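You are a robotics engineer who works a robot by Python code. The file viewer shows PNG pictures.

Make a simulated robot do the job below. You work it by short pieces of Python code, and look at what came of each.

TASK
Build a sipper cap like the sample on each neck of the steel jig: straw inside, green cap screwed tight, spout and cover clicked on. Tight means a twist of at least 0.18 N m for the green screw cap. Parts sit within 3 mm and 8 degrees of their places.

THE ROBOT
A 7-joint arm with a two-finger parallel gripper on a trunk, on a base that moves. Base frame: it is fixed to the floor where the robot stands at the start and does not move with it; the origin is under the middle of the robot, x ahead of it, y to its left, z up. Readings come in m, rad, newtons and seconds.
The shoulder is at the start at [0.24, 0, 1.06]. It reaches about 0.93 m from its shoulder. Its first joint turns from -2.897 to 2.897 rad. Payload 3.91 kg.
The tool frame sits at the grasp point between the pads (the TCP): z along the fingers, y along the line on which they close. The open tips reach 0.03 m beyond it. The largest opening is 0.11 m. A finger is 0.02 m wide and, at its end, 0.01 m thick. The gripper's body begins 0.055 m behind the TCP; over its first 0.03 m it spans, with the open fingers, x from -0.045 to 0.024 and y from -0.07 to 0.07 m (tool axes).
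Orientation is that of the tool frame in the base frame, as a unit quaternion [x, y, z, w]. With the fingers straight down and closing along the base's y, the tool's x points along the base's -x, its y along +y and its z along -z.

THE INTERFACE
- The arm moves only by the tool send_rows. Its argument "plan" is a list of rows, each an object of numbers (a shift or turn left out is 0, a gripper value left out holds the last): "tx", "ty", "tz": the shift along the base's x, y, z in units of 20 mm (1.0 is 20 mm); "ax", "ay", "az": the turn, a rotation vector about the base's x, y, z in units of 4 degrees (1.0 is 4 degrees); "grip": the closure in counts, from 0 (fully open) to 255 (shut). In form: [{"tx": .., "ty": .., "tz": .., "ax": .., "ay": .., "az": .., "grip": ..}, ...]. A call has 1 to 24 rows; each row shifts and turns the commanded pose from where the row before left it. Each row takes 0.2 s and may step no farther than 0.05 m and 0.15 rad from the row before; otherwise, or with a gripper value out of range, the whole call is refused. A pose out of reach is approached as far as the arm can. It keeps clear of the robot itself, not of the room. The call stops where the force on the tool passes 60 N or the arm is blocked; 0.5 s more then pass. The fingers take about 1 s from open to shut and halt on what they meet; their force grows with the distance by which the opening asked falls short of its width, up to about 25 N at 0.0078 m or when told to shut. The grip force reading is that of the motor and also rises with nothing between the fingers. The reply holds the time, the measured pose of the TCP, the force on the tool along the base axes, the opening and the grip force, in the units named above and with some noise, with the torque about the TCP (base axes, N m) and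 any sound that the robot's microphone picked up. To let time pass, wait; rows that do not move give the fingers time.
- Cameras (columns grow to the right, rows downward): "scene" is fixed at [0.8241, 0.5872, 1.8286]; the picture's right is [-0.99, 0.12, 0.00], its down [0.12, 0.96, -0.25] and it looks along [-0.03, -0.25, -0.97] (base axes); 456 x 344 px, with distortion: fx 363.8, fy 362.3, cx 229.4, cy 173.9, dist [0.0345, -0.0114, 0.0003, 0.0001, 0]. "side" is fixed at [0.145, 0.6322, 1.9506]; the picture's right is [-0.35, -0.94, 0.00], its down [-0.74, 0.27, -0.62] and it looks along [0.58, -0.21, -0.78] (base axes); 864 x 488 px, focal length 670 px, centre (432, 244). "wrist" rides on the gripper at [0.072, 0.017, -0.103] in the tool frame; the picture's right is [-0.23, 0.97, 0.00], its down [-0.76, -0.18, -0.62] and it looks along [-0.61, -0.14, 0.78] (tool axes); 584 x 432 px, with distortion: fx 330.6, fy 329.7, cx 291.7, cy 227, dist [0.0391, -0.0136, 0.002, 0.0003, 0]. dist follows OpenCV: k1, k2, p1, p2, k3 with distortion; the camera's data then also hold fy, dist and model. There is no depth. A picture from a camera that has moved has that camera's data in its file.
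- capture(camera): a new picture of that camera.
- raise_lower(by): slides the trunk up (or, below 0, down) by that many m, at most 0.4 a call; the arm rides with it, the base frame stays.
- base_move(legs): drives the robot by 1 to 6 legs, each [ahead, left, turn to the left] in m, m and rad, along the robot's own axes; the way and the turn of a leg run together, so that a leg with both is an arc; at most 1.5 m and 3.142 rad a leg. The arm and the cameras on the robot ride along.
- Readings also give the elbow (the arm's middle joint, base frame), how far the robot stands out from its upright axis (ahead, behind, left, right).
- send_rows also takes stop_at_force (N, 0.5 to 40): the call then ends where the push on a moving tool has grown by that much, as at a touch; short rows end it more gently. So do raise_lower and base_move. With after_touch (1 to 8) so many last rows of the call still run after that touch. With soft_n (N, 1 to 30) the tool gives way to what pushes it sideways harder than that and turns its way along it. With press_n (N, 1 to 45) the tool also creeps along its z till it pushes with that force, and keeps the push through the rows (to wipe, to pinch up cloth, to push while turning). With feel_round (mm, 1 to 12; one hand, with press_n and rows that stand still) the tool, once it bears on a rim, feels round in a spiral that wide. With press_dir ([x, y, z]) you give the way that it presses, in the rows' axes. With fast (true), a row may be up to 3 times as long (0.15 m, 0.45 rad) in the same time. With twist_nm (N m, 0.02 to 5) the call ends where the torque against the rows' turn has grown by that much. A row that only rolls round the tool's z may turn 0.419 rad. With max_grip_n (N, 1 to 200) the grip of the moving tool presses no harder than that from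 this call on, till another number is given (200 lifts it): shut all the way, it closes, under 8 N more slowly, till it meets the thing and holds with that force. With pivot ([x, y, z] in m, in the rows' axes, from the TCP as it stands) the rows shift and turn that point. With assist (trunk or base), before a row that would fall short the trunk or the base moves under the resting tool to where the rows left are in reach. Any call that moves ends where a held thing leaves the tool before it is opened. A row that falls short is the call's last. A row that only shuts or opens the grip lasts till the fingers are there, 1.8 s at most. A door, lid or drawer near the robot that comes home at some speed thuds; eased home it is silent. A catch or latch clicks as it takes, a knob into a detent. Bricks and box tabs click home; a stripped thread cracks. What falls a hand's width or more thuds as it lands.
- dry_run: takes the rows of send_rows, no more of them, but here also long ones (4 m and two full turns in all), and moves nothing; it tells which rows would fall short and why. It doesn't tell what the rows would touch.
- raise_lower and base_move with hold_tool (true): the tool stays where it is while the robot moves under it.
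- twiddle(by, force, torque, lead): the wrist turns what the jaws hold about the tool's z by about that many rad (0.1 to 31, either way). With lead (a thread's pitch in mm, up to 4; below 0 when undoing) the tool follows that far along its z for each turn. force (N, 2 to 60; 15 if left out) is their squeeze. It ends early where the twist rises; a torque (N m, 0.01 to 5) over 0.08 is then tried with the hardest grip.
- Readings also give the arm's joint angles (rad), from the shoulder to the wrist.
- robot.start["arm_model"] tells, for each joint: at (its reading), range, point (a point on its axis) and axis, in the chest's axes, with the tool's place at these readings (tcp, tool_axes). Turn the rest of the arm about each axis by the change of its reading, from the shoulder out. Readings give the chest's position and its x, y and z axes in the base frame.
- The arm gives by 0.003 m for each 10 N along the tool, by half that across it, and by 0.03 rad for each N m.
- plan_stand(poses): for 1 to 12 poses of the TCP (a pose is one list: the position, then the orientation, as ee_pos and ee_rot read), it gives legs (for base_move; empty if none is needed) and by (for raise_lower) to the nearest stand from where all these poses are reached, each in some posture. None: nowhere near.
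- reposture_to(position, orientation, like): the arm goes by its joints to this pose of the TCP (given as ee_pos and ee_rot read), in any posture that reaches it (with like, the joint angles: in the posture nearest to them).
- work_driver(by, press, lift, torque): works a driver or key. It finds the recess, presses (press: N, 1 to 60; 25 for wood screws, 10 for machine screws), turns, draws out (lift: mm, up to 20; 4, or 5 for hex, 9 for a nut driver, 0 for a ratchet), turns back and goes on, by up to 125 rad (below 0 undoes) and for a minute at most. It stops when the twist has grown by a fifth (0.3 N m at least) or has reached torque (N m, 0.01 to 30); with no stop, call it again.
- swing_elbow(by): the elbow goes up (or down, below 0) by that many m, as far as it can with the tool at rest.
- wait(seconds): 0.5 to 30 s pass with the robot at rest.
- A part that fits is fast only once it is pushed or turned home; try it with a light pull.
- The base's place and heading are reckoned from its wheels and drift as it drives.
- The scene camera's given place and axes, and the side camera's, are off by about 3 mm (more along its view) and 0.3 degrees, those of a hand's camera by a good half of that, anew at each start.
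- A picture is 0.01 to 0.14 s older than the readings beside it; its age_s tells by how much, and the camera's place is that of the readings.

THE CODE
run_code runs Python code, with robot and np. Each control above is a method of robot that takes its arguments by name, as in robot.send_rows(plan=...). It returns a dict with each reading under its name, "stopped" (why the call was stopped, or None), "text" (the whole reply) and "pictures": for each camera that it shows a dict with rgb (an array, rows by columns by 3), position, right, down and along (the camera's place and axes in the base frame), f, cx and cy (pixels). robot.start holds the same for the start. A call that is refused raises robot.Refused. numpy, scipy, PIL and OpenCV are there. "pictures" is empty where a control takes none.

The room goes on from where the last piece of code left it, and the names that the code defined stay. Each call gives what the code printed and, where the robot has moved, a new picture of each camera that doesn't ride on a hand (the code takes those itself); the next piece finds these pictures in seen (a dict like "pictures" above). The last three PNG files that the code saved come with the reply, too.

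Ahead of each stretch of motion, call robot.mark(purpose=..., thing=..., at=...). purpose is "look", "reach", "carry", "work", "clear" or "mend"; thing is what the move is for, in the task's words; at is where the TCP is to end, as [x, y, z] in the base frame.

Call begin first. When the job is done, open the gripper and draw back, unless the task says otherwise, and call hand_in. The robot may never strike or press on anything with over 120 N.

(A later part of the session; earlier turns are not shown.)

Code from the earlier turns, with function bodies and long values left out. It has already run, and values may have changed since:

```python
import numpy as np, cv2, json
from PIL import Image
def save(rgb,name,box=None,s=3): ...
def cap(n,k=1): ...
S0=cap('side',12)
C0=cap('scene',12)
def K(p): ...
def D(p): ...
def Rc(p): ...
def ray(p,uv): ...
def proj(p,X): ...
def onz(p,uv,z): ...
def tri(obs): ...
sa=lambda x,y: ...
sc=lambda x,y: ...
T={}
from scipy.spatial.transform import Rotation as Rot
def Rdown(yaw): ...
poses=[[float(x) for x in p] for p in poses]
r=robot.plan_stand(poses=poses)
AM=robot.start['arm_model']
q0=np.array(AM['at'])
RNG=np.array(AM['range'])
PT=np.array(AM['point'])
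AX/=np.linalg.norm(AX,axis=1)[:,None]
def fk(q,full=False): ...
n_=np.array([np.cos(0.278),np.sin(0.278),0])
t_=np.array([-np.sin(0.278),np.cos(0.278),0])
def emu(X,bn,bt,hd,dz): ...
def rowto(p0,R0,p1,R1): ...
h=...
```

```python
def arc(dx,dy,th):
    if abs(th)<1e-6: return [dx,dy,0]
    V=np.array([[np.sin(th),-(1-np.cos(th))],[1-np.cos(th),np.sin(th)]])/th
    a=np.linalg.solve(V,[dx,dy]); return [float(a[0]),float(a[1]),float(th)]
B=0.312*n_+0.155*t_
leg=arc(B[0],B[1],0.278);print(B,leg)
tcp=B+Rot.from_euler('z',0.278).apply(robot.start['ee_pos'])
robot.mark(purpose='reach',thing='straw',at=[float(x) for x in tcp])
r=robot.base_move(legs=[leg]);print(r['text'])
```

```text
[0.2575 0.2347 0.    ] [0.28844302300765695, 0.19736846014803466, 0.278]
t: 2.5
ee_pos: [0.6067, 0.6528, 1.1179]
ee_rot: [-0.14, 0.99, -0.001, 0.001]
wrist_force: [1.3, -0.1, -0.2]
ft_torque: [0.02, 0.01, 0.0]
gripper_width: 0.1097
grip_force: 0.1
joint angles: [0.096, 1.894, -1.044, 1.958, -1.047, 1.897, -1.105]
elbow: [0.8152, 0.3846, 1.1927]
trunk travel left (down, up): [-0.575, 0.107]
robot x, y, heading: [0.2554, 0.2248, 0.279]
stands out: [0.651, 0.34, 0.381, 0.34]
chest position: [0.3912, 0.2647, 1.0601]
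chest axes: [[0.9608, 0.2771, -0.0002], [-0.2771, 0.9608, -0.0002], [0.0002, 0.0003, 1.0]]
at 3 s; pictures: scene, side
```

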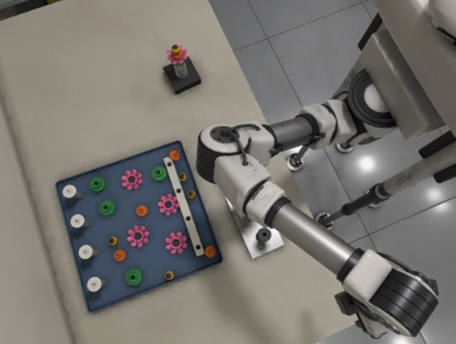

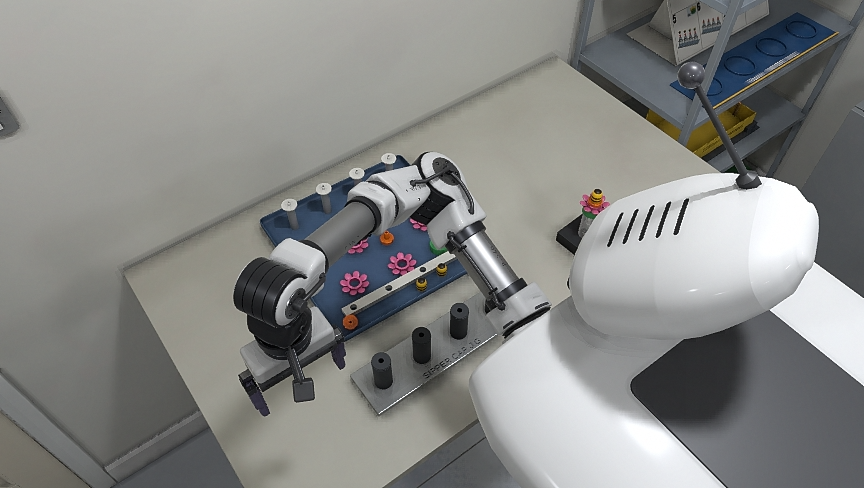

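```python
S1=cap('side',6);C1=cap('scene',6);W1=cap('wrist',6)
im=C1['rgb'].copy().astype(np.uint8); im=cv2.resize(im,None,fx=3,fy=3,interpolation=cv2.INTER_CUBIC)
Bc=np.array([0.2554,0.2248,0])
for z,col in [(0.0,(255,0,0)),(0.78,(0,255,0)),(1.06,(0,0,255))]:
    for rr in (0.34,):
        a=np.linspace(0,2*np.pi,80);X=Bc+np.c_[rr*np.cos(a),rr*np.sin(a),0*a+z]
        for u in proj(C1,X): cv2.circle(im,(int(u[0]*3+1),int(u[1]*3+1)),2,col,-1)
Image.fromarray(im).save('a.png'); save(W1['rgb'],'b.png',None,2)
```

```text
at 3 s; pictures: a.png, b.png
```

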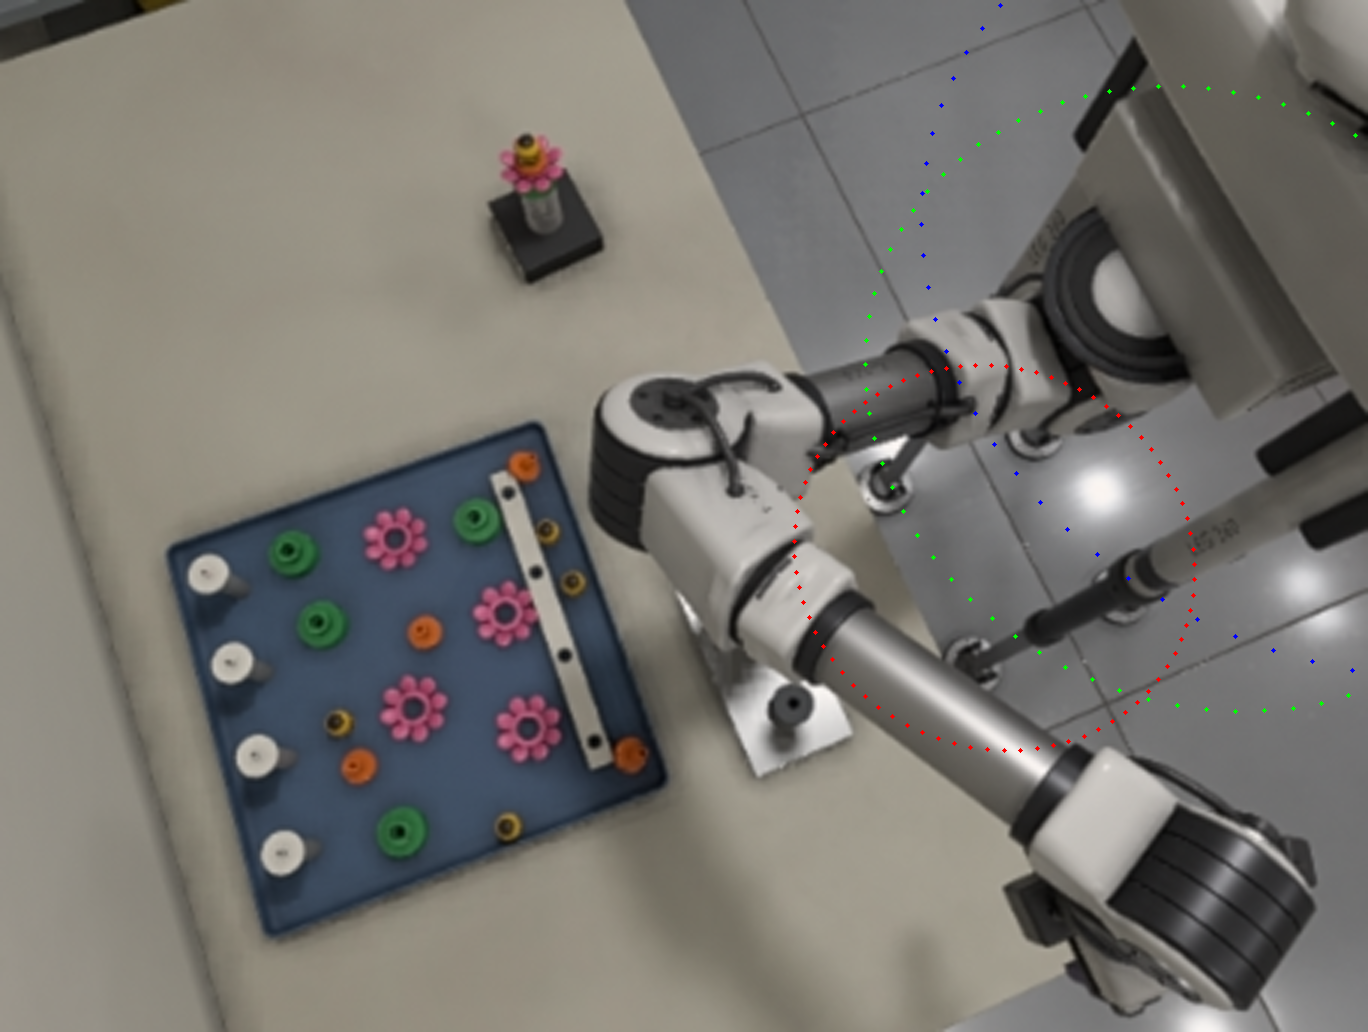

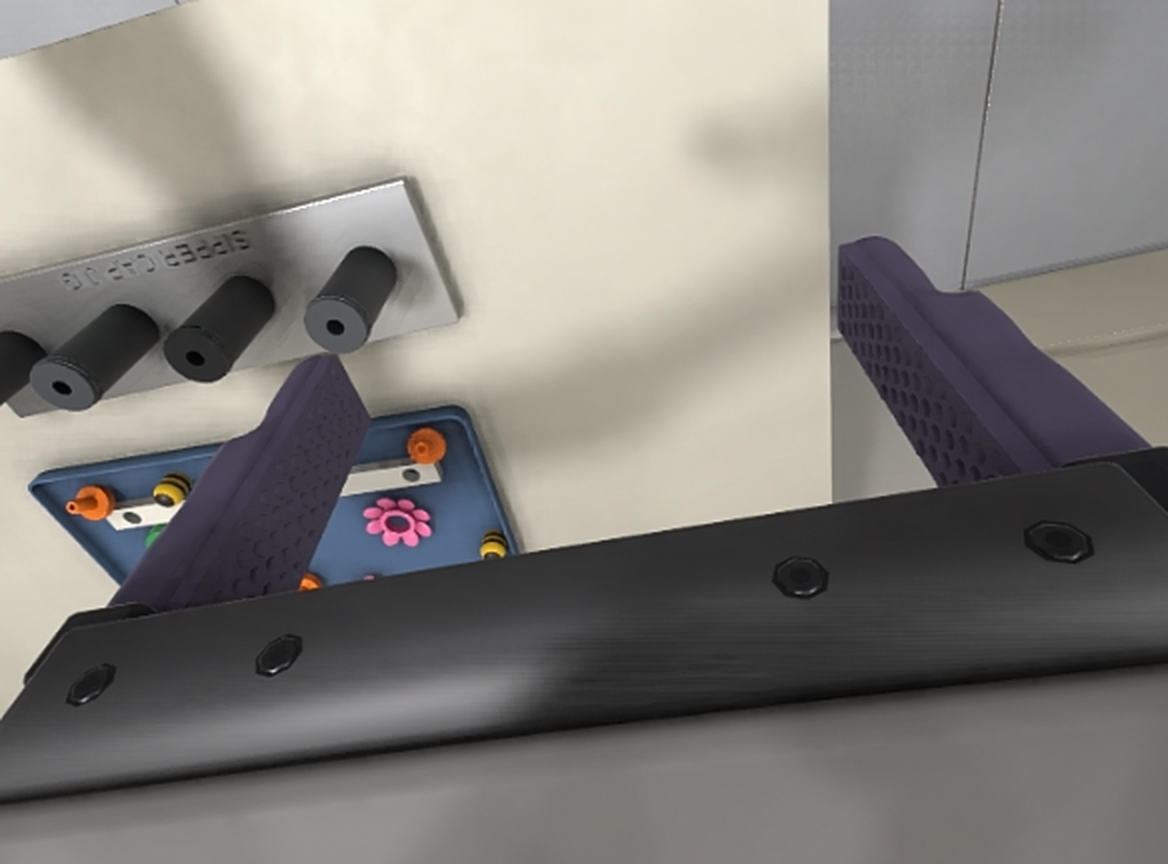

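```python
ds=[]
for q4 in np.linspace(RNG[3,0],RNG[3,1],12):
    q=q0.copy();q[3]=q4;p,R,pts,axs=fk(q,True);ds.append(round(np.linalg.norm(pts[5]-pts[1]),3))
print(ds)
print(robot.plan_stand(poses=[[float(x) for x in list(1.7*n_+0.15*t_+[0,0,0.9])+list(Rdown(0.278).as_quat())]])['text'])
st=r
Bc=np.array([0.2554,0.2248,0]);print(Bc@n_,Bc@t_)
for bn,dz in [(0.35,0),(0.36,-0.04),(0.37,-0.08),(0.385,-0.12),(0.40,-0.15),(0.42,-0.18)]:
    p=np.array(st['ee_pos']);R=Rdown(0.279);rows=[];dd=[]
    sh=(bn+0.24)*n_+0.146*t_+[0,0,1.06+dz]
    for k,z in [('straw1',.95),('straw1',0.876),('straw1',.95),('neck1',.975),('neck1',0.905),('straw4',.95),('straw4',.876),('neck4',.975),('neck3',.975),('neck3',0.89),('neck2',0.89),('g3',0.815),('g1',0.815),('b3',0.815)]:
        Xw=np.array([T[k][0],T[k][1],z]);dd.append(round(float(np.linalg.norm(Xw+[0,0,0.205]-sh)),3))
        X=Xw-(bn-Bc@n_)*n_-[0,0,dz];rows.append(rowto(p,R,X,R));p=X
    print(bn,dz,min(dd),max(dd),robot.dry_run(plan=rows)['text'])
```

```text
[np.float64(0.721), np.float64(0.723), np.float64(0.715), np.float64(0.698), np.float64(0.672), np.float64(0.637), np.float64(0.593), np.float64(0.541), np.float64(0.483), np.float64(0.418), np.float64(0.347), np.float64(0.272)]
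legs: None
by: None
0.3072867657195453 0.14607889516840308
0.35 0 0.254 0.712 would fall short: row 6, 7, 10, 11 (row 6: joint 7 at its end (1 is at the shoulder); short by 0.014 m and 0.0 rad; another posture of the arm reaches the last pose; with assist the robot looks for a place from which the rows are in reach)
0.36 -0.04 0.253 0.709 would fall short: row 6, 7, 10, 11 (row 6: joint 7 at its end (1 is at the shoulder); short by 0.011 m and 0.0 rad; another posture of the arm reaches the last pose; with assist the robot looks for a place from which the rows are in reach)
0.37 -0.08 0.259 0.708 would fall short: row 6, 7, 10, 11 (row 6: joint 7 at its end (1 is at the shoulder); short by 0.01 m and 0.0 rad; another posture of the arm reaches the last pose; with assist the robot looks for a place from which the rows are in reach)
0.385 -0.12 0.267 0.705 would fall short: row 6, 10, 11 (row 6: joint 7 at its end (1 is at the shoulder); short by 0.006 m and 0.0 rad; another posture of the arm reaches the last pose; with assist the robot looks for a place from which the rows are in reach)
0.4 -0.15 0.274 0.701 would fall short: row 6, 11 (row 6: joint 7 at its end (1 is at the shoulder); short by 0.004 m and 0.0 rad; another posture of the arm reaches the last pose; with assist the robot looks for a place from which the rows are in reach)
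0.42 -0.18 0.282 0.694 every row is in reach
at 3 s; pictures: scene, side
```

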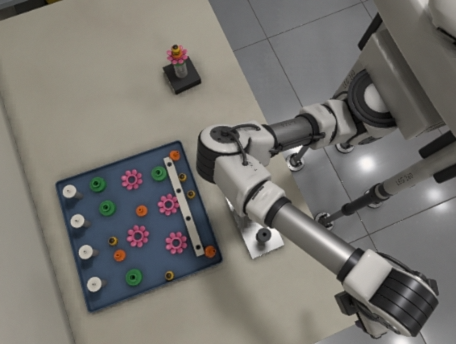

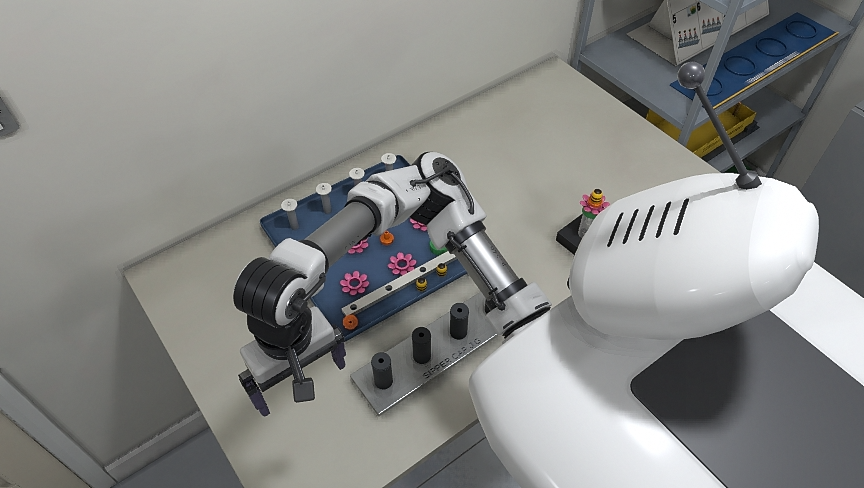

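```python
HD=0.278
def W(n,t,z): return n*n_+t*t_+np.array([0,0,z])
def NT(X): X=np.asarray(X); return np.array([X@n_,X@t_,X[2]])
def RT(psi,tilt=0.): return Rot.from_euler('z',HD+psi)*Rot.from_euler('y',-tilt)*Rot.from_quat([0,1,0,0])
def gcount(w): return float(np.clip(round(255*(1-w/0.11)),0,255))
# nominal wrist camera mount from the start data
p=robot.start['pictures']['wrist'];R0=Rot.from_quat(robot.start['ee_rot']).as_matrix()
print(R0.T@(p['position']-np.array(robot.start['ee_pos'])),(R0.T@Rc(p).T).T)
class S: pass
ST=S();ST.r=st;ST.p=np.array(st['ee_pos']);ST.R=RT(0.001);ST.psi=0.001;ST.tilt=0.
from scipy.interpolate import CubicSpline,PchipInterpolator
def path(wps,speed=0.045,rot=0.135,start=None,grip=None,minrows=2,ease=True):
    """wps: list of (pos,psi,tilt); smooth rows through them, from the commanded pose"""
    p0,psi0,tl0=start if start else (ST.p,ST.psi,ST.tilt)
    Q=np.array([list(p0)+[psi0,tl0]]+[list(p)+[a,b] for p,a,b in wps],float)
    def cost(dq): return np.maximum(np.linalg.norm(dq[:,:3],axis=1)/speed,np.linalg.norm(dq[:,3:],axis=1)/rot)
    s=np.r_[0,np.cumsum(np.maximum(cost(np.diff(Q,axis=0)),1e-6))]
    f=PchipInterpolator(s,Q) if len(Q)>2 else (lambda u:Q[0]+np.outer(np.asarray(u)/s[-1],Q[1]-Q[0]))
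    u=np.linspace(0,s[-1],600);c=np.r_[0,np.cumsum(cost(np.diff(f(u),axis=0)))]+np.linspace(0,1e-9,600)
    N=max(minrows,int(np.ceil(c[-1]+(1.0 if ease else 0))))
    w=np.ones(N)
    if ease and N>=3: w[0]=w[-1]=0.5
    k=np.r_[0,np.cumsum(w)]/w.sum()*c[-1]
    QQ=f(np.interp(k,c,u));QQ[0]=Q[0];QQ[-1]=Q[-1]
    rows=[rowto(QQ[i,:3],RT(*QQ[i,3:]),QQ[i+1,:3],RT(*QQ[i+1,3:])) for i in range(N)]
    if grip is not None: rows[0]['grip']=gcount(grip)
    return rows
TL=np.radians(16);GZ=0.023
def tcp_for(G,psi,tilt,gz=GZ): return G-RT(psi,tilt).apply([0,0,gz])
for i,psi in [(1,-0.2),(4,-0.45)]:
    s=T['straw%d'%i];nk=T['neck%d'%i];p=ST.p;R=ST.R;rows=[]
    for G,a in [(s+[0,0,.08],psi),(s,psi),(s+[0,0,.08],psi),(nk+[0,0,.08],-1.57),(nk,-1.57),(T['neck3'],-1.57),(T['neck2'],-1.57)]:
        X=tcp_for(G,a,TL);rows.append(rowto(p,R,X,RT(a,TL)));p=X;R=RT(a,TL)
    print(i,robot.dry_run(plan=rows)['text'])
```

```text
[ 0.0714  0.0176 -0.1039] [[-0.2274  0.9738  0.0003]
 [-0.7614 -0.1776 -0.6235]
 [-0.6071 -0.142   0.7818]]
1 every row is in reach
4 every row is in reach
at 3 s; pictures: scene, side
```

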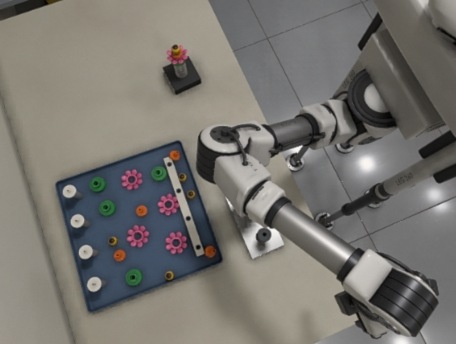

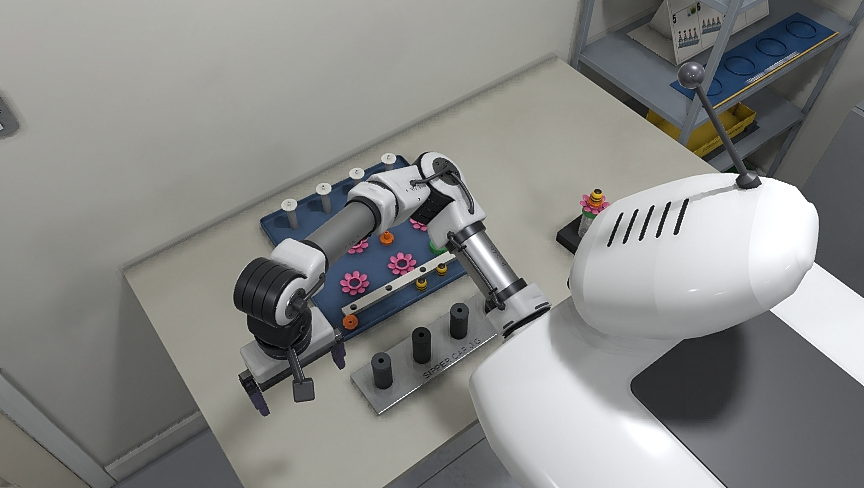

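```python
def f3(x): return [round(float(v),4) for v in x]
def show(r,full=False):
    if full: print(r['text']); return
    p=np.array(r['ee_pos']);e=(Rot.from_quat(r['ee_rot'])*RT(ST.psi,ST.tilt).inv()).as_rotvec()
    print('t',r['t'],'ntz',NT(p),'err mm',np.round(NT(p-ST.p)*1000,1),'rot',np.round(np.degrees(e),2),'F',r['wrist_force'],'T',r['ft_torque'],'w',r['gripper_width'],'gf',r['grip_force'],'stop',r['stopped'])
    known=('t:','ee_pos','ee_rot','wrist_force','ft_torque','gripper_width','grip_force','elbow','trunk travel','robot x','stands out','chest')
    for l in r['text'].split('\n'):
        if not l.startswith(known): print('   ',l)
def go(wps,grip=None,speed=0.045,rot=0.135,pre=None,post=None,**kw):
    rows=(pre or [])+path(wps,speed,rot,grip=grip)+(post or [])
    r=robot.send_rows(plan=rows,**kw); ST.r=r
    ST.p=np.array(wps[-1][0],float);ST.psi=wps[-1][1];ST.tilt=wps[-1][2]
    show(r); return r
VIEWS={}
def wcap(name,k=6):
    ims=[];ps=[];Rs=[]
    for i in range(k):
        p=robot.capture(camera='wrist')['pictures']['wrist']
        ims.append(np.asarray(p['rgb']).astype(np.float32));ps.append(p['position']);Rs.append([p['right'],p['down'],p['along']])
    p=dict(p);p['rgb']=np.mean(ims,0);p['position']=np.mean(ps,0);p['right'],p['down'],p['along']=np.mean(Rs,0)
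    p['pstd']=np.std(ps,0);p['ee']=(np.array(ST.r['ee_pos']),np.array(ST.r['ee_rot']));p['cmd']=(ST.p.copy(),ST.psi,ST.tilt);p['w']=ST.r['gripper_width']
    VIEWS[name]=p; return p
v=wcap('v0');print(v['pstd'])
robot.mark(purpose='reach',thing='straw',at=f3(tcp_for(T['straw1'],-0.2,TL)))
r=go([(W(1.05,0.30,1.02),-0.12,TL*0.6)])
v=wcap('v1');save(v['rgb'],'a.png',None,2.4)
```

```text
[0. 0. 0.]
t 4.9 ntz [1.0501 0.3    1.0181] err mm [ 0.1  0.  -1.9] rot [0.13 0.17 0.17] F [0.6, 0.0, -0.1] T [-0.02, -0.01, -0.01] w 0.1097 gf 0.0 stop None
    joint angles: [0.585, 1.801, -1.347, 1.74, -1.463, 1.7, -1.84]
    joints allow a turn about the tool's z of: [4.887, -1.047]
at 5 s; pictures: scene, side, a.png
```

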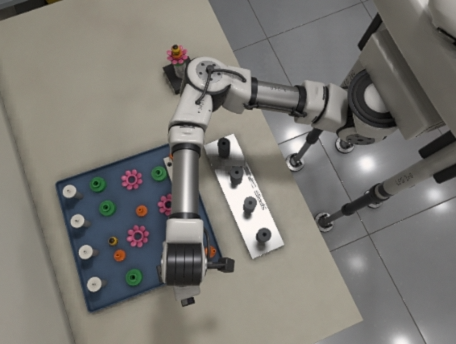

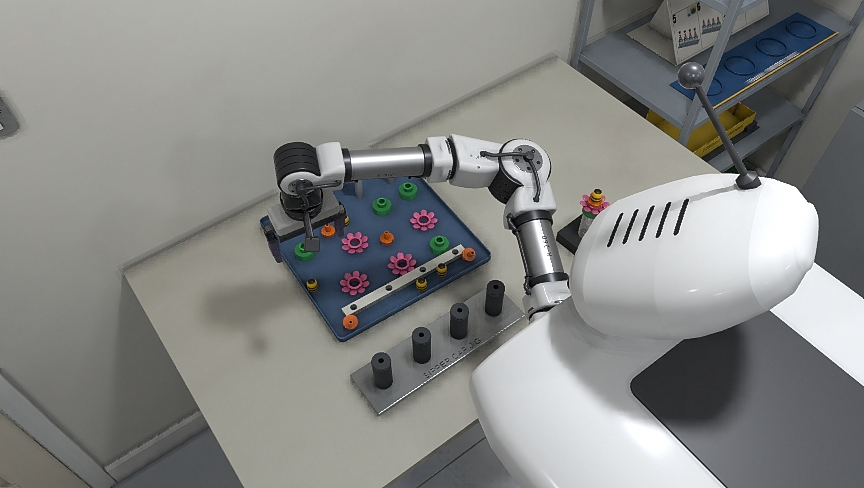

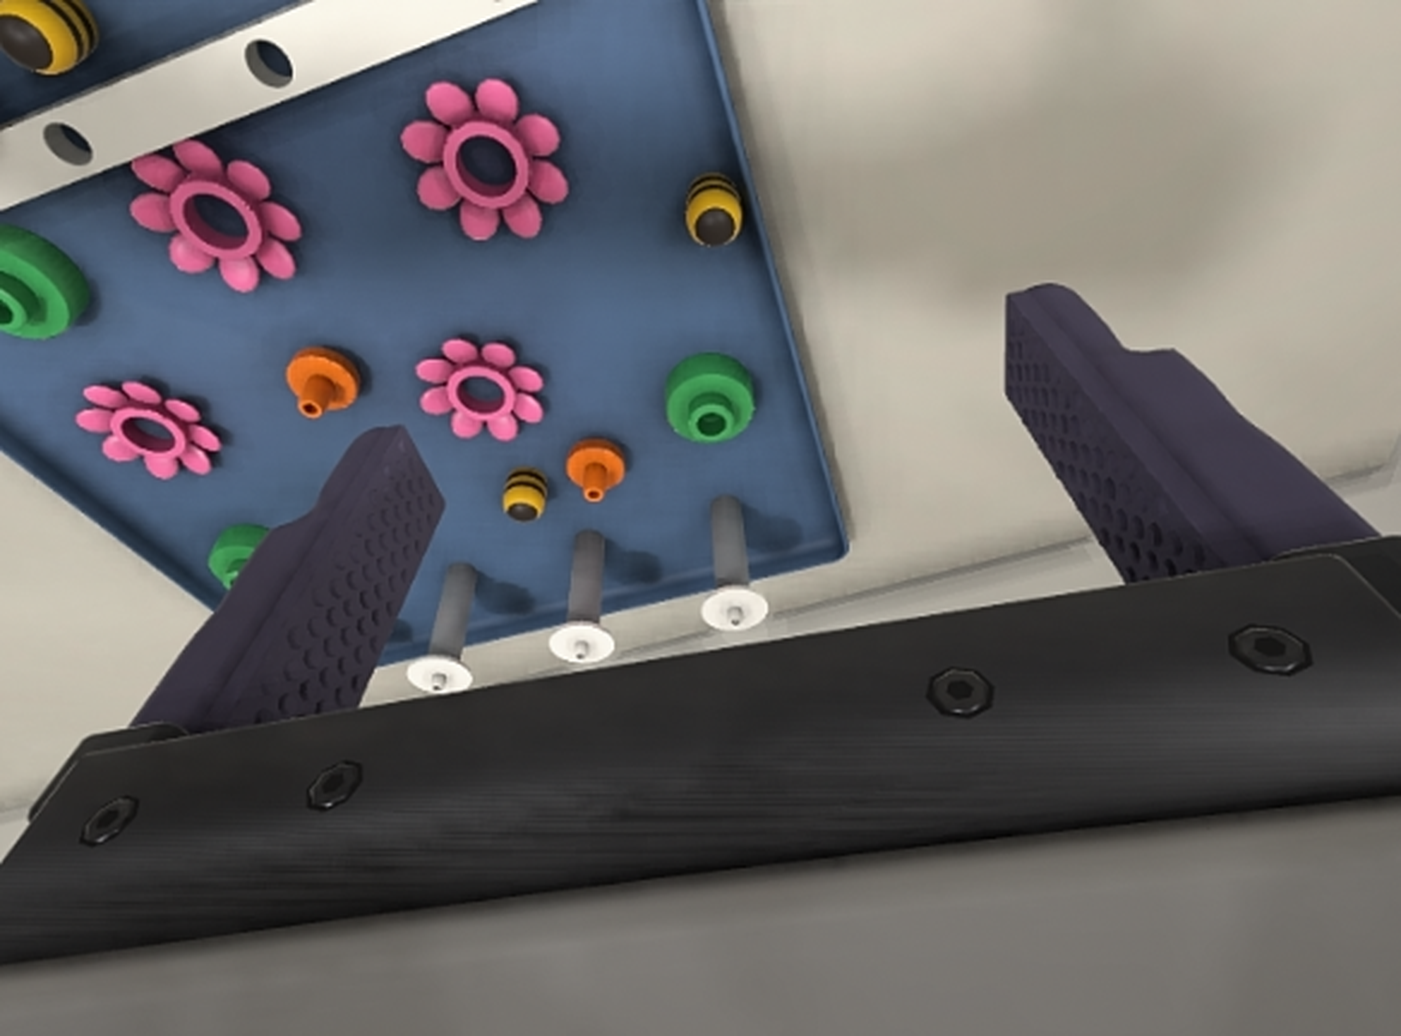

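```python
print(ST.r['elbow'],ST.r['chest position'],ST.r['robot x, y, heading'])
v=VIEWS['v1'];s=2.4
u=lambda x,y:((x+.5)/s-.5,(y+.5)/s-.5)
o1={'straw1':u(734,608),'straw2':u(581,642),'straw3':u(440,675),'f1':u(486,165),'f2':u(482,393),'f3':u(215,220),'f4':u(149,431),'g1':u(712,423),'o1':u(594,494),'o2':u(311,407),'h2':u(269,62),'h3':u(68,143)}
for k,uv in o1.items():
    X=onz(v,uv,T[k][2]);a,c=pts[k] if False else (None,None)
    print(k,NT(X),np.round(NT(X-T[k])*1000,1))
v=VIEWS['v0'];s=2
for k,uv in {'neck1':u(335,327),'neck2':u(195,358),'neck3':u(62,387),'f1':u(397,522),'h1':u(411,475),'h4':u(132,518)}.items():
    X=onz(v,uv,T[k][2]);print(k,NT(X),np.round(NT(X-T[k])*1000,1))
save(VIEWS['v1']['rgb'],'a.png',(150,130,350,300),6)
```

```text
[0.8283, 0.2247, 1.1527] [0.3913, 0.2649, 1.0598] [0.2556, 0.2251, 0.279]
straw1 [1.2913 0.2398 0.8519] [ 2.7 -1.8  0. ]
straw2 [1.2887 0.1511 0.8509] [ 3.2 -4.1  0. ]
straw3 [1.2848 0.0642 0.8521] [ 3.3 -5.6  0. ]
f1 [1.0636 0.2171 0.7916] [-2.3 -1.1  0. ]
f2 [1.158  0.1575 0.7891] [-0.7 -1.4  0. ]
f3 [1.0455 0.1064 0.7918] [-2.2 -2.2  0. ]
f4 [ 1.1187 -0.0034  0.7911] [-2.5 -0.9  0. ]
g1 [1.2028 0.2604 0.8074] [-0.   0.1  0. ]
o1 [1.2215 0.1887 0.8114] [-0.2 -1.8  0. ]
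o2 [1.1224 0.0957 0.8139] [-1.7 -0.6  0. ]
h2 [1.0074 0.167  0.7944] [-2.6 -0.8  0. ]
h3 [1.0044 0.0818 0.7948] [-2.2 -0.7  0. ]
neck1 [0.8333 0.296  0.8755] [-4.4  0.1  0. ]
neck2 [0.8342 0.2061 0.8748] [-4.2  0.1  0. ]
neck3 [0.8343 0.1176 0.8756] [-5.3  1.9  0. ]
f1 [1.0605 0.2181 0.7916] [-5.4 -0.1  0. ]
h1 [1.0098 0.2525 0.7935] [-4. -0.  0.]
h4 [ 0.9983 -0.0001  0.7969] [-4.5  1.7  0. ]
at 5 s; pictures: a.png
```

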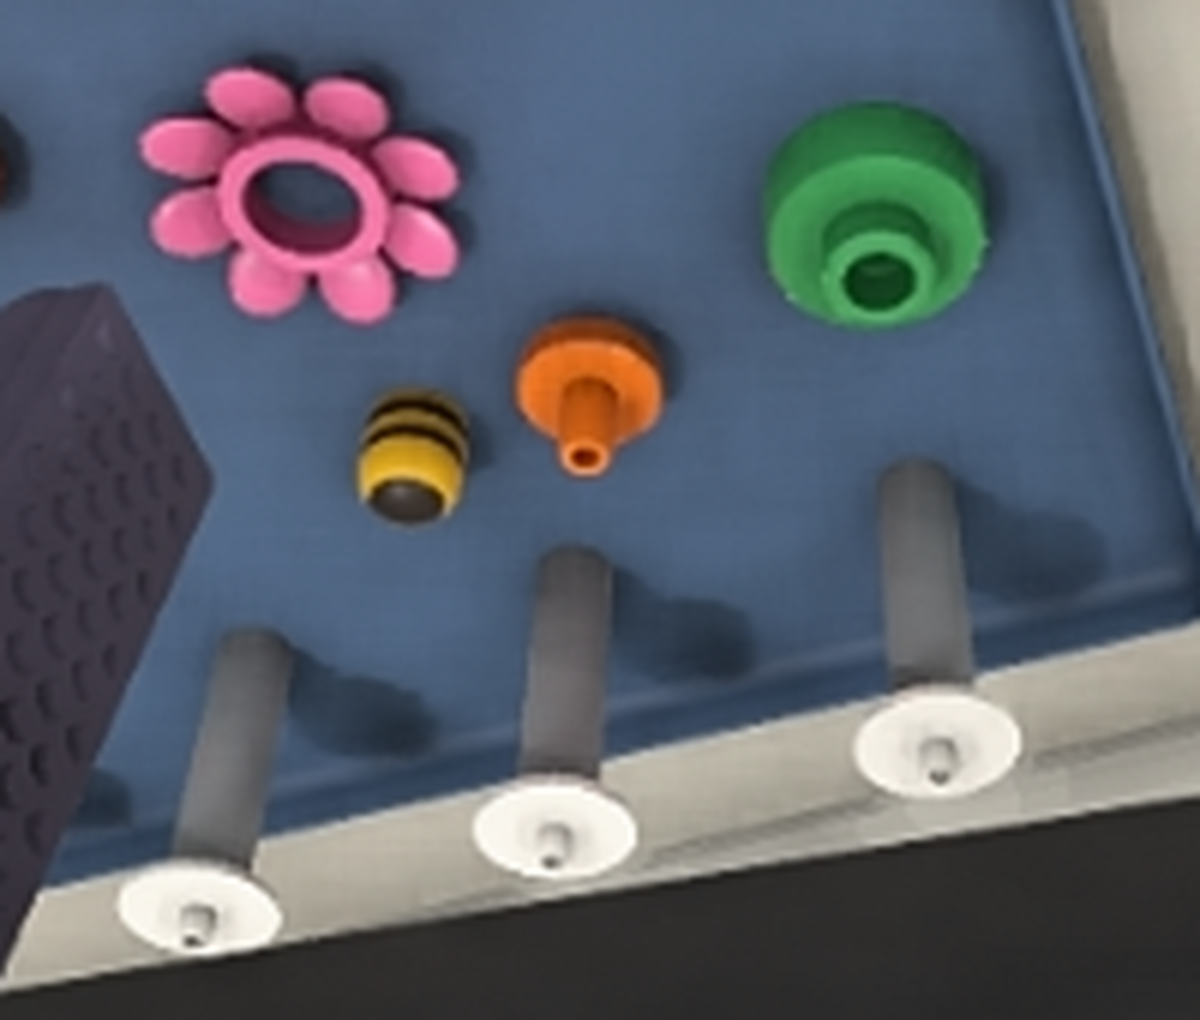

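```python
s1=W(1.286,0.241,0.855)
r=go([(tcp_for(s1+W(-0.008,0,0.04),-0.2,TL),-0.2,TL)],grip=0.056)
v=wcap('v2');save(v['rgb'],'a.png',None,2.4);print(r['elbow'],r['chest position'])
```

```text
t 6.7 ntz [1.2726 0.2389 0.9187] err mm [ 0.8 -3.3  1.6] rot [-0.07 -0.12  0.15] F [0.8, 1.1, 0.0] T [-0.01, -0.03, 0.02] w 0.0561 gf 0.0 stop None
    joint angles: [0.312, 1.658, -1.566, 0.918, -1.707, 1.435, -2.328]
    joints allow a turn about the tool's z of: [5.411, -0.524]
[0.8472, 0.3199, 1.0891] [0.3914, 0.2647, 1.0598]
at 7 s; pictures: scene, side, a.png
```

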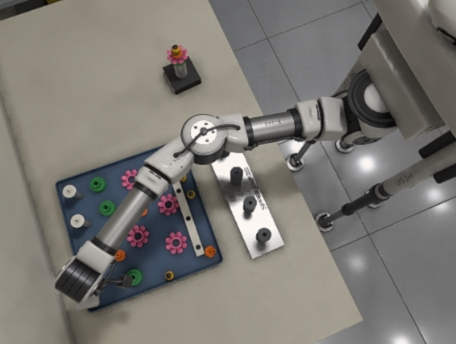

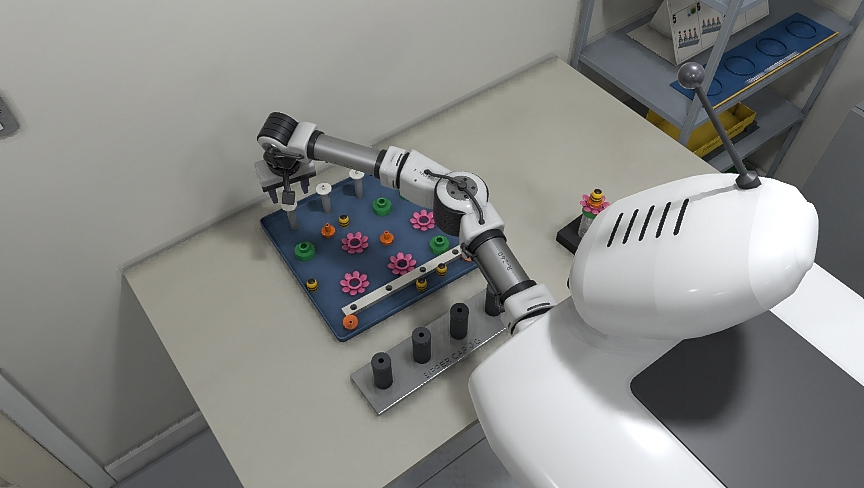

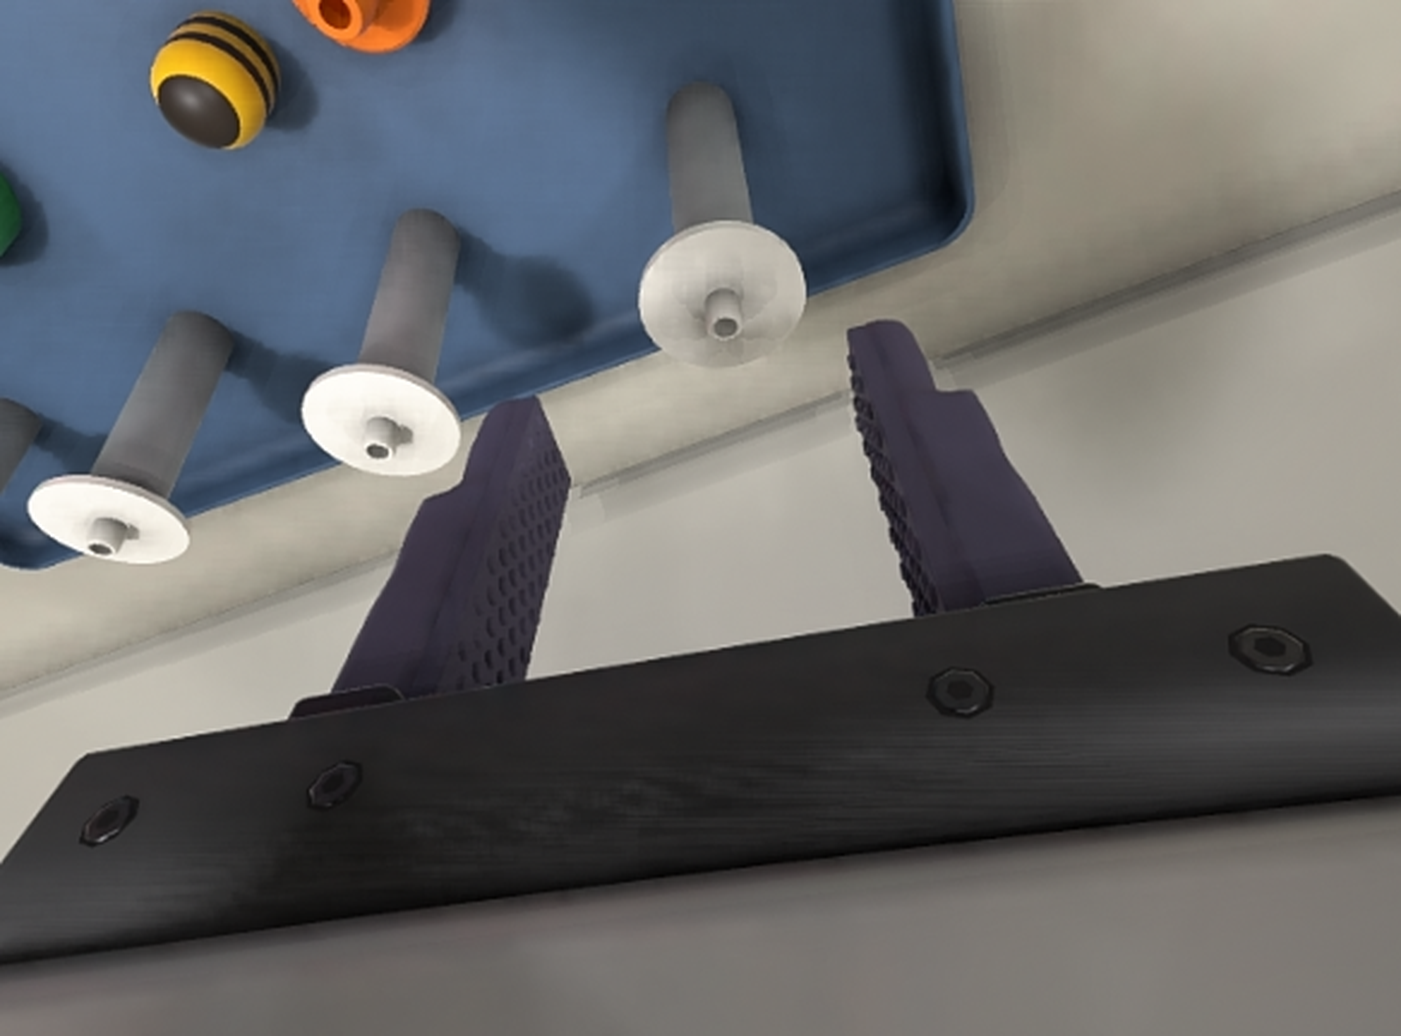

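```python
for k,v in VIEWS.items():
    Rm=Rot.from_quat(v['ee'][1]).as_matrix()
    print(k,Rm.T@(v['position']-v['ee'][0]),Rot.from_matrix(Rm.T@Rc(v).T).as_rotvec(),v['pstd'])
s=2.4
v1,v2=VIEWS['v1'],VIEWS['v2']
c6=lambda x,y:(150+(x+.5)/6-.5,130+(y+.5)/6-.5)
for k,a,b in [('nub1',c6(938,777),u(725,327)),('nub2',c6(550,860),u(377,450)),('nub3',c6(193,938),u(99,548)),('o1',c6(583,457),u(336,14))]:
    X,e=tri([(v1,a),(v2,b)]);print(k,NT(X),e)
save(v2['rgb'],'a.png',(180,80,420,230),6)
save(v1['rgb'],'b.png',(120,100,480,240),4)
```

```text
v0 [ 0.0729  0.0156 -0.1039] [-0.4772 -0.5993  1.7255] [0. 0. 0.]
v1 [ 0.071   0.0161 -0.1056] [-0.4808 -0.6027  1.724 ] [0. 0. 0.]
v2 [ 0.073   0.0151 -0.1028] [-0.4817 -0.5992  1.7231] [0. 0. 0.]
nub1 [1.2754 0.2442 0.8736] [np.float64(0.0003593445278755973), np.float64(0.0003593445278759079)]
nub2 [1.276  0.1582 0.8692] [np.float64(0.000779572380062817), np.float64(0.000779572380062724)]
nub3 [1.273  0.0736 0.8687] [np.float64(0.0004745409236838555), np.float64(0.00047454092368384644)]
o1 [1.2157 0.1917 0.8181] [np.float64(0.0006061287797460096), np.float64(0.0006061287797459404)]
at 7 s; pictures: a.png, b.png
```

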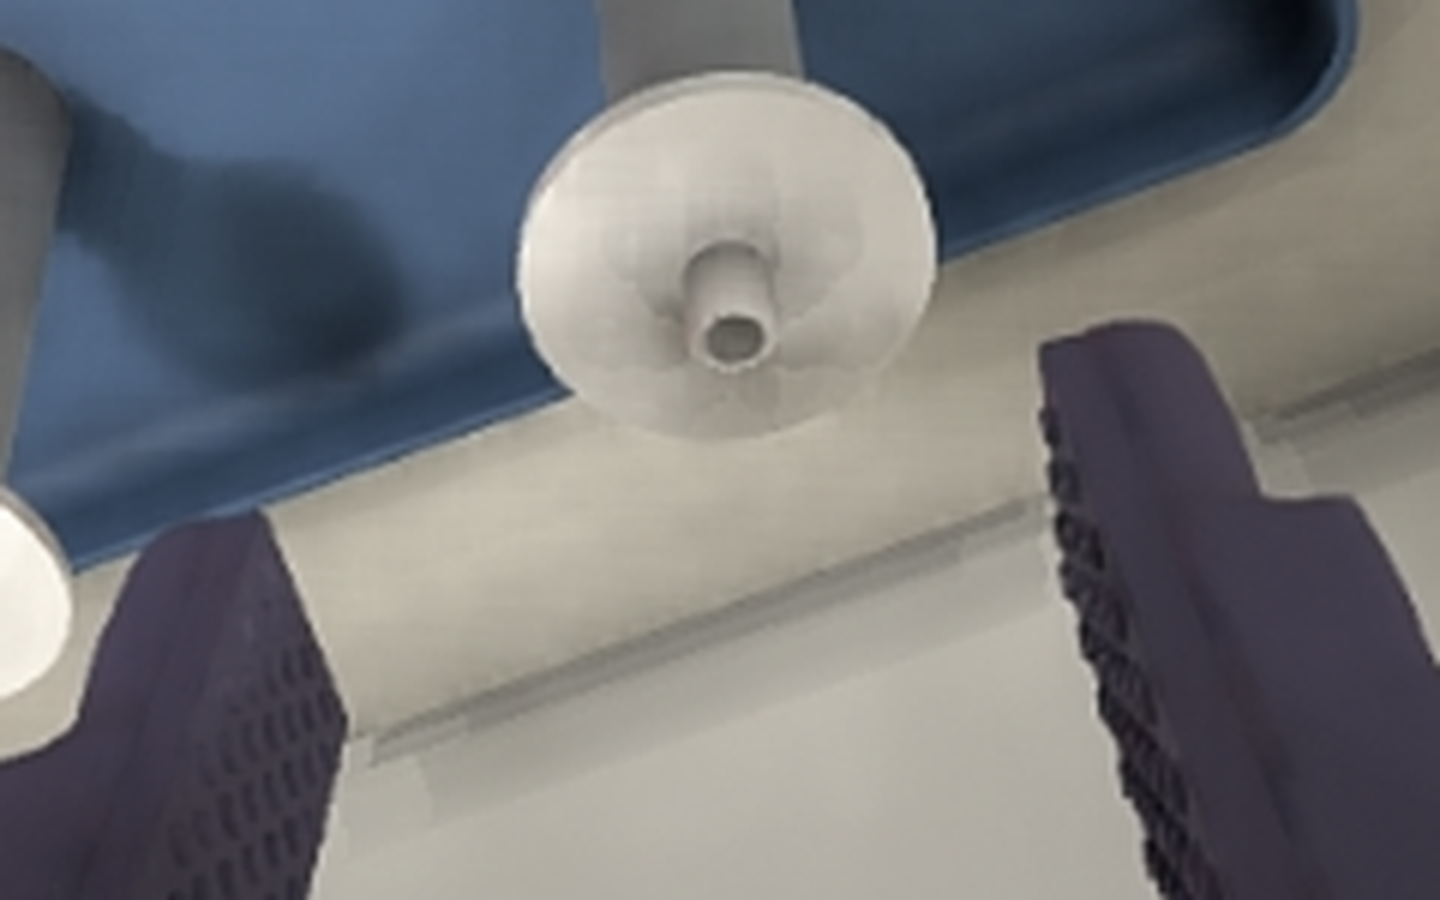

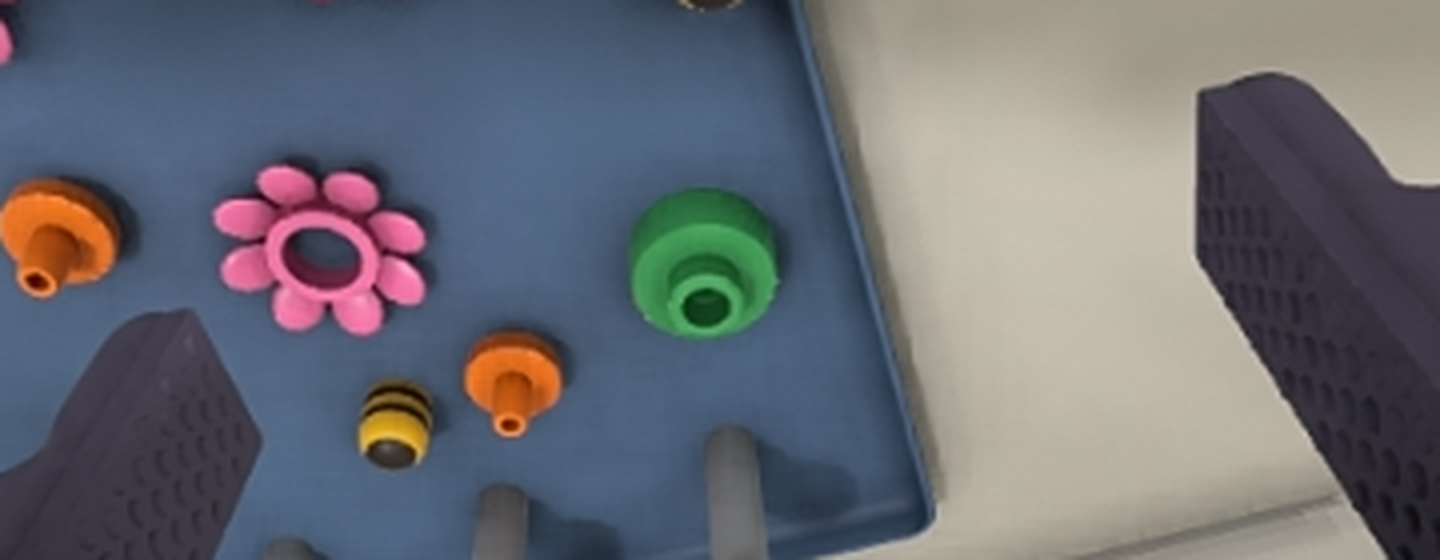

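```python
p=robot.start['pictures']['wrist']
RM=np.mean([Rot.from_quat(v['ee'][1]).as_matrix().T@Rc(v).T for v in VIEWS.values()]+[R0.T@Rc(p).T],0);uu,ss,vt=np.linalg.svd(RM);RM=uu@vt
print(RM.T)
PM=np.array([0.072,0.017,-0.103])
def toolpose(v):
    R=Rc(v).T@RM.T; return v['position']-R@PM,Rot.from_matrix(R)
print('start',toolpose(p)[0],robot.start['ee_pos'],toolpose(p)[1].as_quat())
for k,v in VIEWS.items():
    P_,R_=toolpose(v);print(k,NT(P_),'cmd diff',np.round(NT(P_-v['cmd'][0])*1000,1),'ee diff',np.round(NT(P_-v['ee'][0])*1000,1),np.round(np.degrees((R_*RT(*v['cmd'][1:]).inv()).as_rotvec()),2),v['age_s'])
def fkw(r):
    p,R=fk(np.array(r['joint angles']));A=np.array(r['chest axes']).T
    return np.array(r['chest position'])+A@p,Rot.from_matrix(A@R)
print(NT(fkw(ST.r)[0]),NT(fkw(st)[0]))
```

```text
[[-0.227   0.9739 -0.0017]
 [-0.7617 -0.1787 -0.6228]
 [-0.6068 -0.1401  0.7824]]
start [0.4535 0.3112 1.1185] [0.4529, 0.3109, 1.1175] [ 0.0002  1.     -0.0011  0.0002]
v0 [0.7614 0.4598 1.1186] cmd diff [-1.2 -1.5  0.7] ee diff [-1.2 -1.5  0.7] [-0.12  0.02  0.05] 0.053
v1 [1.0506 0.299  1.0209] cmd diff [ 0.6 -1.   0.9] ee diff [ 0.6 -1.1  2.8] [0.14 0.07 0.15] 0.027
v2 [1.2715 0.2376 0.9183] cmd diff [-0.3 -4.7  1.2] ee diff [-1.2 -1.4 -0.4] [ 0.02 -0.14  0.28] 0.024
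[1.2712 0.2379 0.9171] [0.7613 0.4594 1.1186]
at 7 s; pictures: none, as the robot has not moved
```

```python
from scipy.optimize import least_squares
from scipy.ndimage import map_coordinates,gaussian_filter
CAL=dict(w=np.zeros(6),side=np.zeros(6),scene=np.zeros(6))
def corr(v,kind='w',x=None):
    x=CAL[kind] if x is None else x
    R=Rc(v);o=dict(v);o['position']=np.array(v['position'])+R.T@x[:3]
    Rn=(R.T@Rot.from_rotvec(x[3:]).as_matrix()).T;o['right'],o['down'],o['along']=Rn;return o
def circ(X,r,a,nrm=None):
    if nrm is None: e1,e2=n_,t_
    else:
        nrm=np.array(nrm)/np.linalg.norm(nrm);e1=n_-nrm*(n_@nrm);e1/=np.linalg.norm(e1);e2=np.cross(nrm,e1)
    return np.asarray(X)+r*(np.outer(np.cos(a),e1)+np.outer(np.sin(a),e2))
def rays(p,uv):
    x=cv2.undistortPoints(np.array(uv,float).reshape(-1,1,2),K(p),D(p)).reshape(-1,2)
    d=np.c_[x,np.ones(len(x))]@Rc(p);return d/np.linalg.norm(d,axis=1)[:,None]
def edges(v,X,r,a,srch=2.5,sign=0,chan=None,nrm=None):
    P_=proj(v,circ(X,r,a,nrm));P2=proj(v,circ(X,r,a+1e-3,nrm));tn=P2-P_;tn/=np.linalg.norm(tn,axis=1)[:,None]
    nr=np.c_[tn[:,1],-tn[:,0]];c=proj(v,X)[0];nr*=np.sign(((P_-c)*nr).sum(1))[:,None]
    ss=np.arange(-srch-0.5,srch+0.51,0.125);G=P_[:,None,:]+ss[None,:,None]*nr[:,None,:]
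    img=v['rgb']
    if chan is not None: ims=[img@np.array(chan,float)]
    elif sign!=0: ims=[img.mean(2)]
    else: ims=[img[...,i] for i in range(3)]
    g=[]
    for im in ims:
        pr=sum(map_coordinates(im,[G[...,1]+k*tn[:,1:2],G[...,0]+k*tn[:,0:1]],order=1,mode='nearest') for k in(-.5,0,.5))/3
        g.append(pr[:,8:]-pr[:,:-8])
    g=np.sqrt(sum(x**2 for x in g)) if sign==0 else sign*g[0]
    g=gaussian_filter(g,(0,2),mode='nearest');j=g.argmax(1);m=g.max(1);s=ss[4:-4][j]
    H,Wd=img.shape[:2]
    ok=(j>0)&(j<g.shape[1]-1)&(P_[:,0]>1)&(P_[:,0]<Wd-2)&(P_[:,1]>1)&(P_[:,1]<H-2)
    if ok.sum()>0: ok&=m>max(3,0.25*np.median(m[ok]))
    return (P_+s[:,None]*nr)[ok]
def fitc(v,X,r,arc=None,srch=2.5,sign=0,chan=None,free='xyr',it=3,N=72):
    """fit a level circle; arc=(mid,half) in degrees, 0 = the side facing the camera"""
    X=np.array(X,float)
    for i in range(it):
        d=v['position']-X;a0=np.arctan2(d@t_,d@n_)
        a=np.linspace(0,2*np.pi,N,endpoint=False) if arc is None else np.concatenate([a0+np.radians(m+np.linspace(-h,h,max(8,int(N*h/180)))) for m,h in (arc if isinstance(arc,list) else [arc])])
        E=edges(v,X,r,a,srch if i==0 else min(srch,1.5),sign,chan)
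        if len(E)<6: return None
        dd=rays(v,E);sc_=v['f']/np.linalg.norm(d)
        def unp(x):
            if free=='xyr': return np.r_[x[:2],X[2]],x[2]
            if free=='xyz': return x,r
            return np.r_[x[:2],X[2]],r
        def res(x):
            C,rr=unp(x);Pp=v['position']+dd*((C[2]-v['position'][2])/dd[:,2])[:,None]
            return (np.linalg.norm(Pp[:,:2]-C[:2],axis=1)-rr)*sc_
        x0={'xyr':np.r_[X[:2],r],'xyz':X,'xy':X[:2]}[free]
        o=least_squares(res,x0,loss='cauchy',f_scale=0.35,x_scale=1e-3);X,r=unp(o.x)
    return dict(X=X,r=r,uv=proj(v,X)[0],E=E,rms=float(np.median(np.abs(o.fun))),n=len(E))
def draw(v,circles,name,box=None,s=4,pts=None):
    img=np.clip(v['rgb'],0,255).astype(np.uint8)
    if box is None: box=(0,0,img.shape[1],img.shape[0])
    box=[int(b) for b in box]
    im=np.array(Image.fromarray(img).crop(box).resize((int((box[2]-box[0])*s),int((box[3]-box[1])*s)),Image.LANCZOS))
    f=lambda q:(int(round((q[0]-box[0]+.5)*s-.5)),int(round((q[1]-box[1]+.5)*s-.5)))
    for c in circles:
        for q in proj(v,circ(c[0],c[1],np.linspace(0,2*np.pi,48,endpoint=False),c[2] if len(c)>2 else None)): cv2.circle(im,f(q),1,(0,255,255),-1)
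        cv2.drawMarker(im,f(proj(v,c[0])[0]),(255,0,0),cv2.MARKER_CROSS,8)
    if pts is not None:
        for q in proj(v,pts): cv2.drawMarker(im,f(q),(255,0,0),cv2.MARKER_CROSS,10)
    if name: Image.fromarray(im).save(name)
    return im
OBS=[]  # (viewname,kind,point,uv,sigma)
FV={'S0':S0,'C0':C0}
PX={'neck1':((590,992),(1011,919)),'neck2':((771,877),(947,777)),'neck3':((943,765),(885,641)),'neck4':((1106,661),(827,510)),
'straw1':((176,293),(244,1145)),'straw2':((331,220),(205,999)),'straw3':((480,151),(168,860)),'straw4':((624,84),(133,727)),
'g1':((242,476),(419,1113)),'g2':((592,275),(296,797)),'g3':((710,206),(253,690)),'g4':((853,449),(531,640)),
'f1':((470,641),(613,958)),'f2':((472,461),(441,928)),'f3':((684,556),(579,786)),'f4':((782,359),(413,674)),
'o1':((347,381),(350,1016)),'o2':((615,415),(451,810)),'o3':((453,819),(785,994)),'o4':((1001,508),(620,550)),
'h1':((466,751),(711,976)),'h2':((625,665),(667,848)),'h3':((777,583),(624,723)),'h4':((923,503),(583,604))}
for k,(a,c) in PX.items():
    OBS+= [('S0','side',k,sa(*a),0.4),('C0','scene',k,sc(*c),0.5)]
RAD={'neck':0.0047,'straw':0.017,'g':0.006,'f':0.0105,'o':0.003,'h':0.006}
kind=lambda k:k.rstrip('0123456789')
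s=2.4;man={'v1':dict(o1)};man['v2']={'straw1':u(722,296),'straw2':u(381,421),'straw3':u(108,521),'o1':u(336,14)}
s=2;man['v0']={'neck1':u(335,327),'neck2':u(195,358),'neck3':u(62,387),'f1':u(397,522),'h1':u(411,475),'h4':u(132,518)}
ims=[]
for vn,m in man.items():
    v=VIEWS[vn];cs=[]
    for k,uv in m.items():
        f=fitc(v,onz(v,uv,T[k][2]+0.004),RAD[kind(k)],srch=1.8)
        print(vn,k,np.round(f['uv']-uv,2),round(f['r'],4),round(f['rms'],2),f['n']);cs.append((f['X'],f['r']))
        OBS.append((vn,'w',k,tuple(f['uv']) if kind(k)!='o' else uv,0.4))
    draw(v,cs,{'v0':'a.png','v1':'b.png','v2':'c.png'}[vn],(0,0,380,300),3.5)
```

```text
v1 straw1 [0.25 1.1 ] 0.0176 0.11 61
v1 straw2 [0.26 1.13] 0.0177 0.12 60
v1 straw3 [-0.21  0.73] 0.0178 0.2 63
v1 f1 [0.   0.76] 0.0113 0.05 72
v1 f2 [-0.51  0.86] 0.0114 0.11 72
v1 f3 [0.25 0.86] 0.0113 0.08 72
v1 f4 [-0.26  1.56] 0.0113 0.04 72
v1 g1 [-0.28  0.56] 0.0071 0.13 72
v1 o1 [-0.17  0.33] 0.0027 0.11 72
v1 o2 [-0.45  0.76] 0.0027 0.02 72
v1 h2 [-0.11  0.79] 0.0073 0.08 72
v1 h3 [-0.19  0.52] 0.0073 0.04 72
v2 straw1 [-0.17  0.48] 0.0177 0.14 42
v2 straw2 [ 1.15 -0.98] 0.0172 0.15 33
v2 straw3 [1.18 1.96] 0.0178 0.09 69
v2 o1 [-0.51 -0.8 ] 0.0029 0.08 49
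v0 neck1 [-0.04 -0.07] 0.0048 0.1 72
v0 neck2 [-0.1   0.12] 0.0049 0.02 72
v0 neck3 [-0.25  0.3 ] 0.0048 0.09 72
v0 f1 [0.04 0.92] 0.011 0.13 72
v0 h1 [-0.1   0.01] 0.0072 0.01 69
v0 h4 [-0.04 -0.26] 0.007 0.0 72
at 7 s; pictures: b.png, c.png, a.png
```

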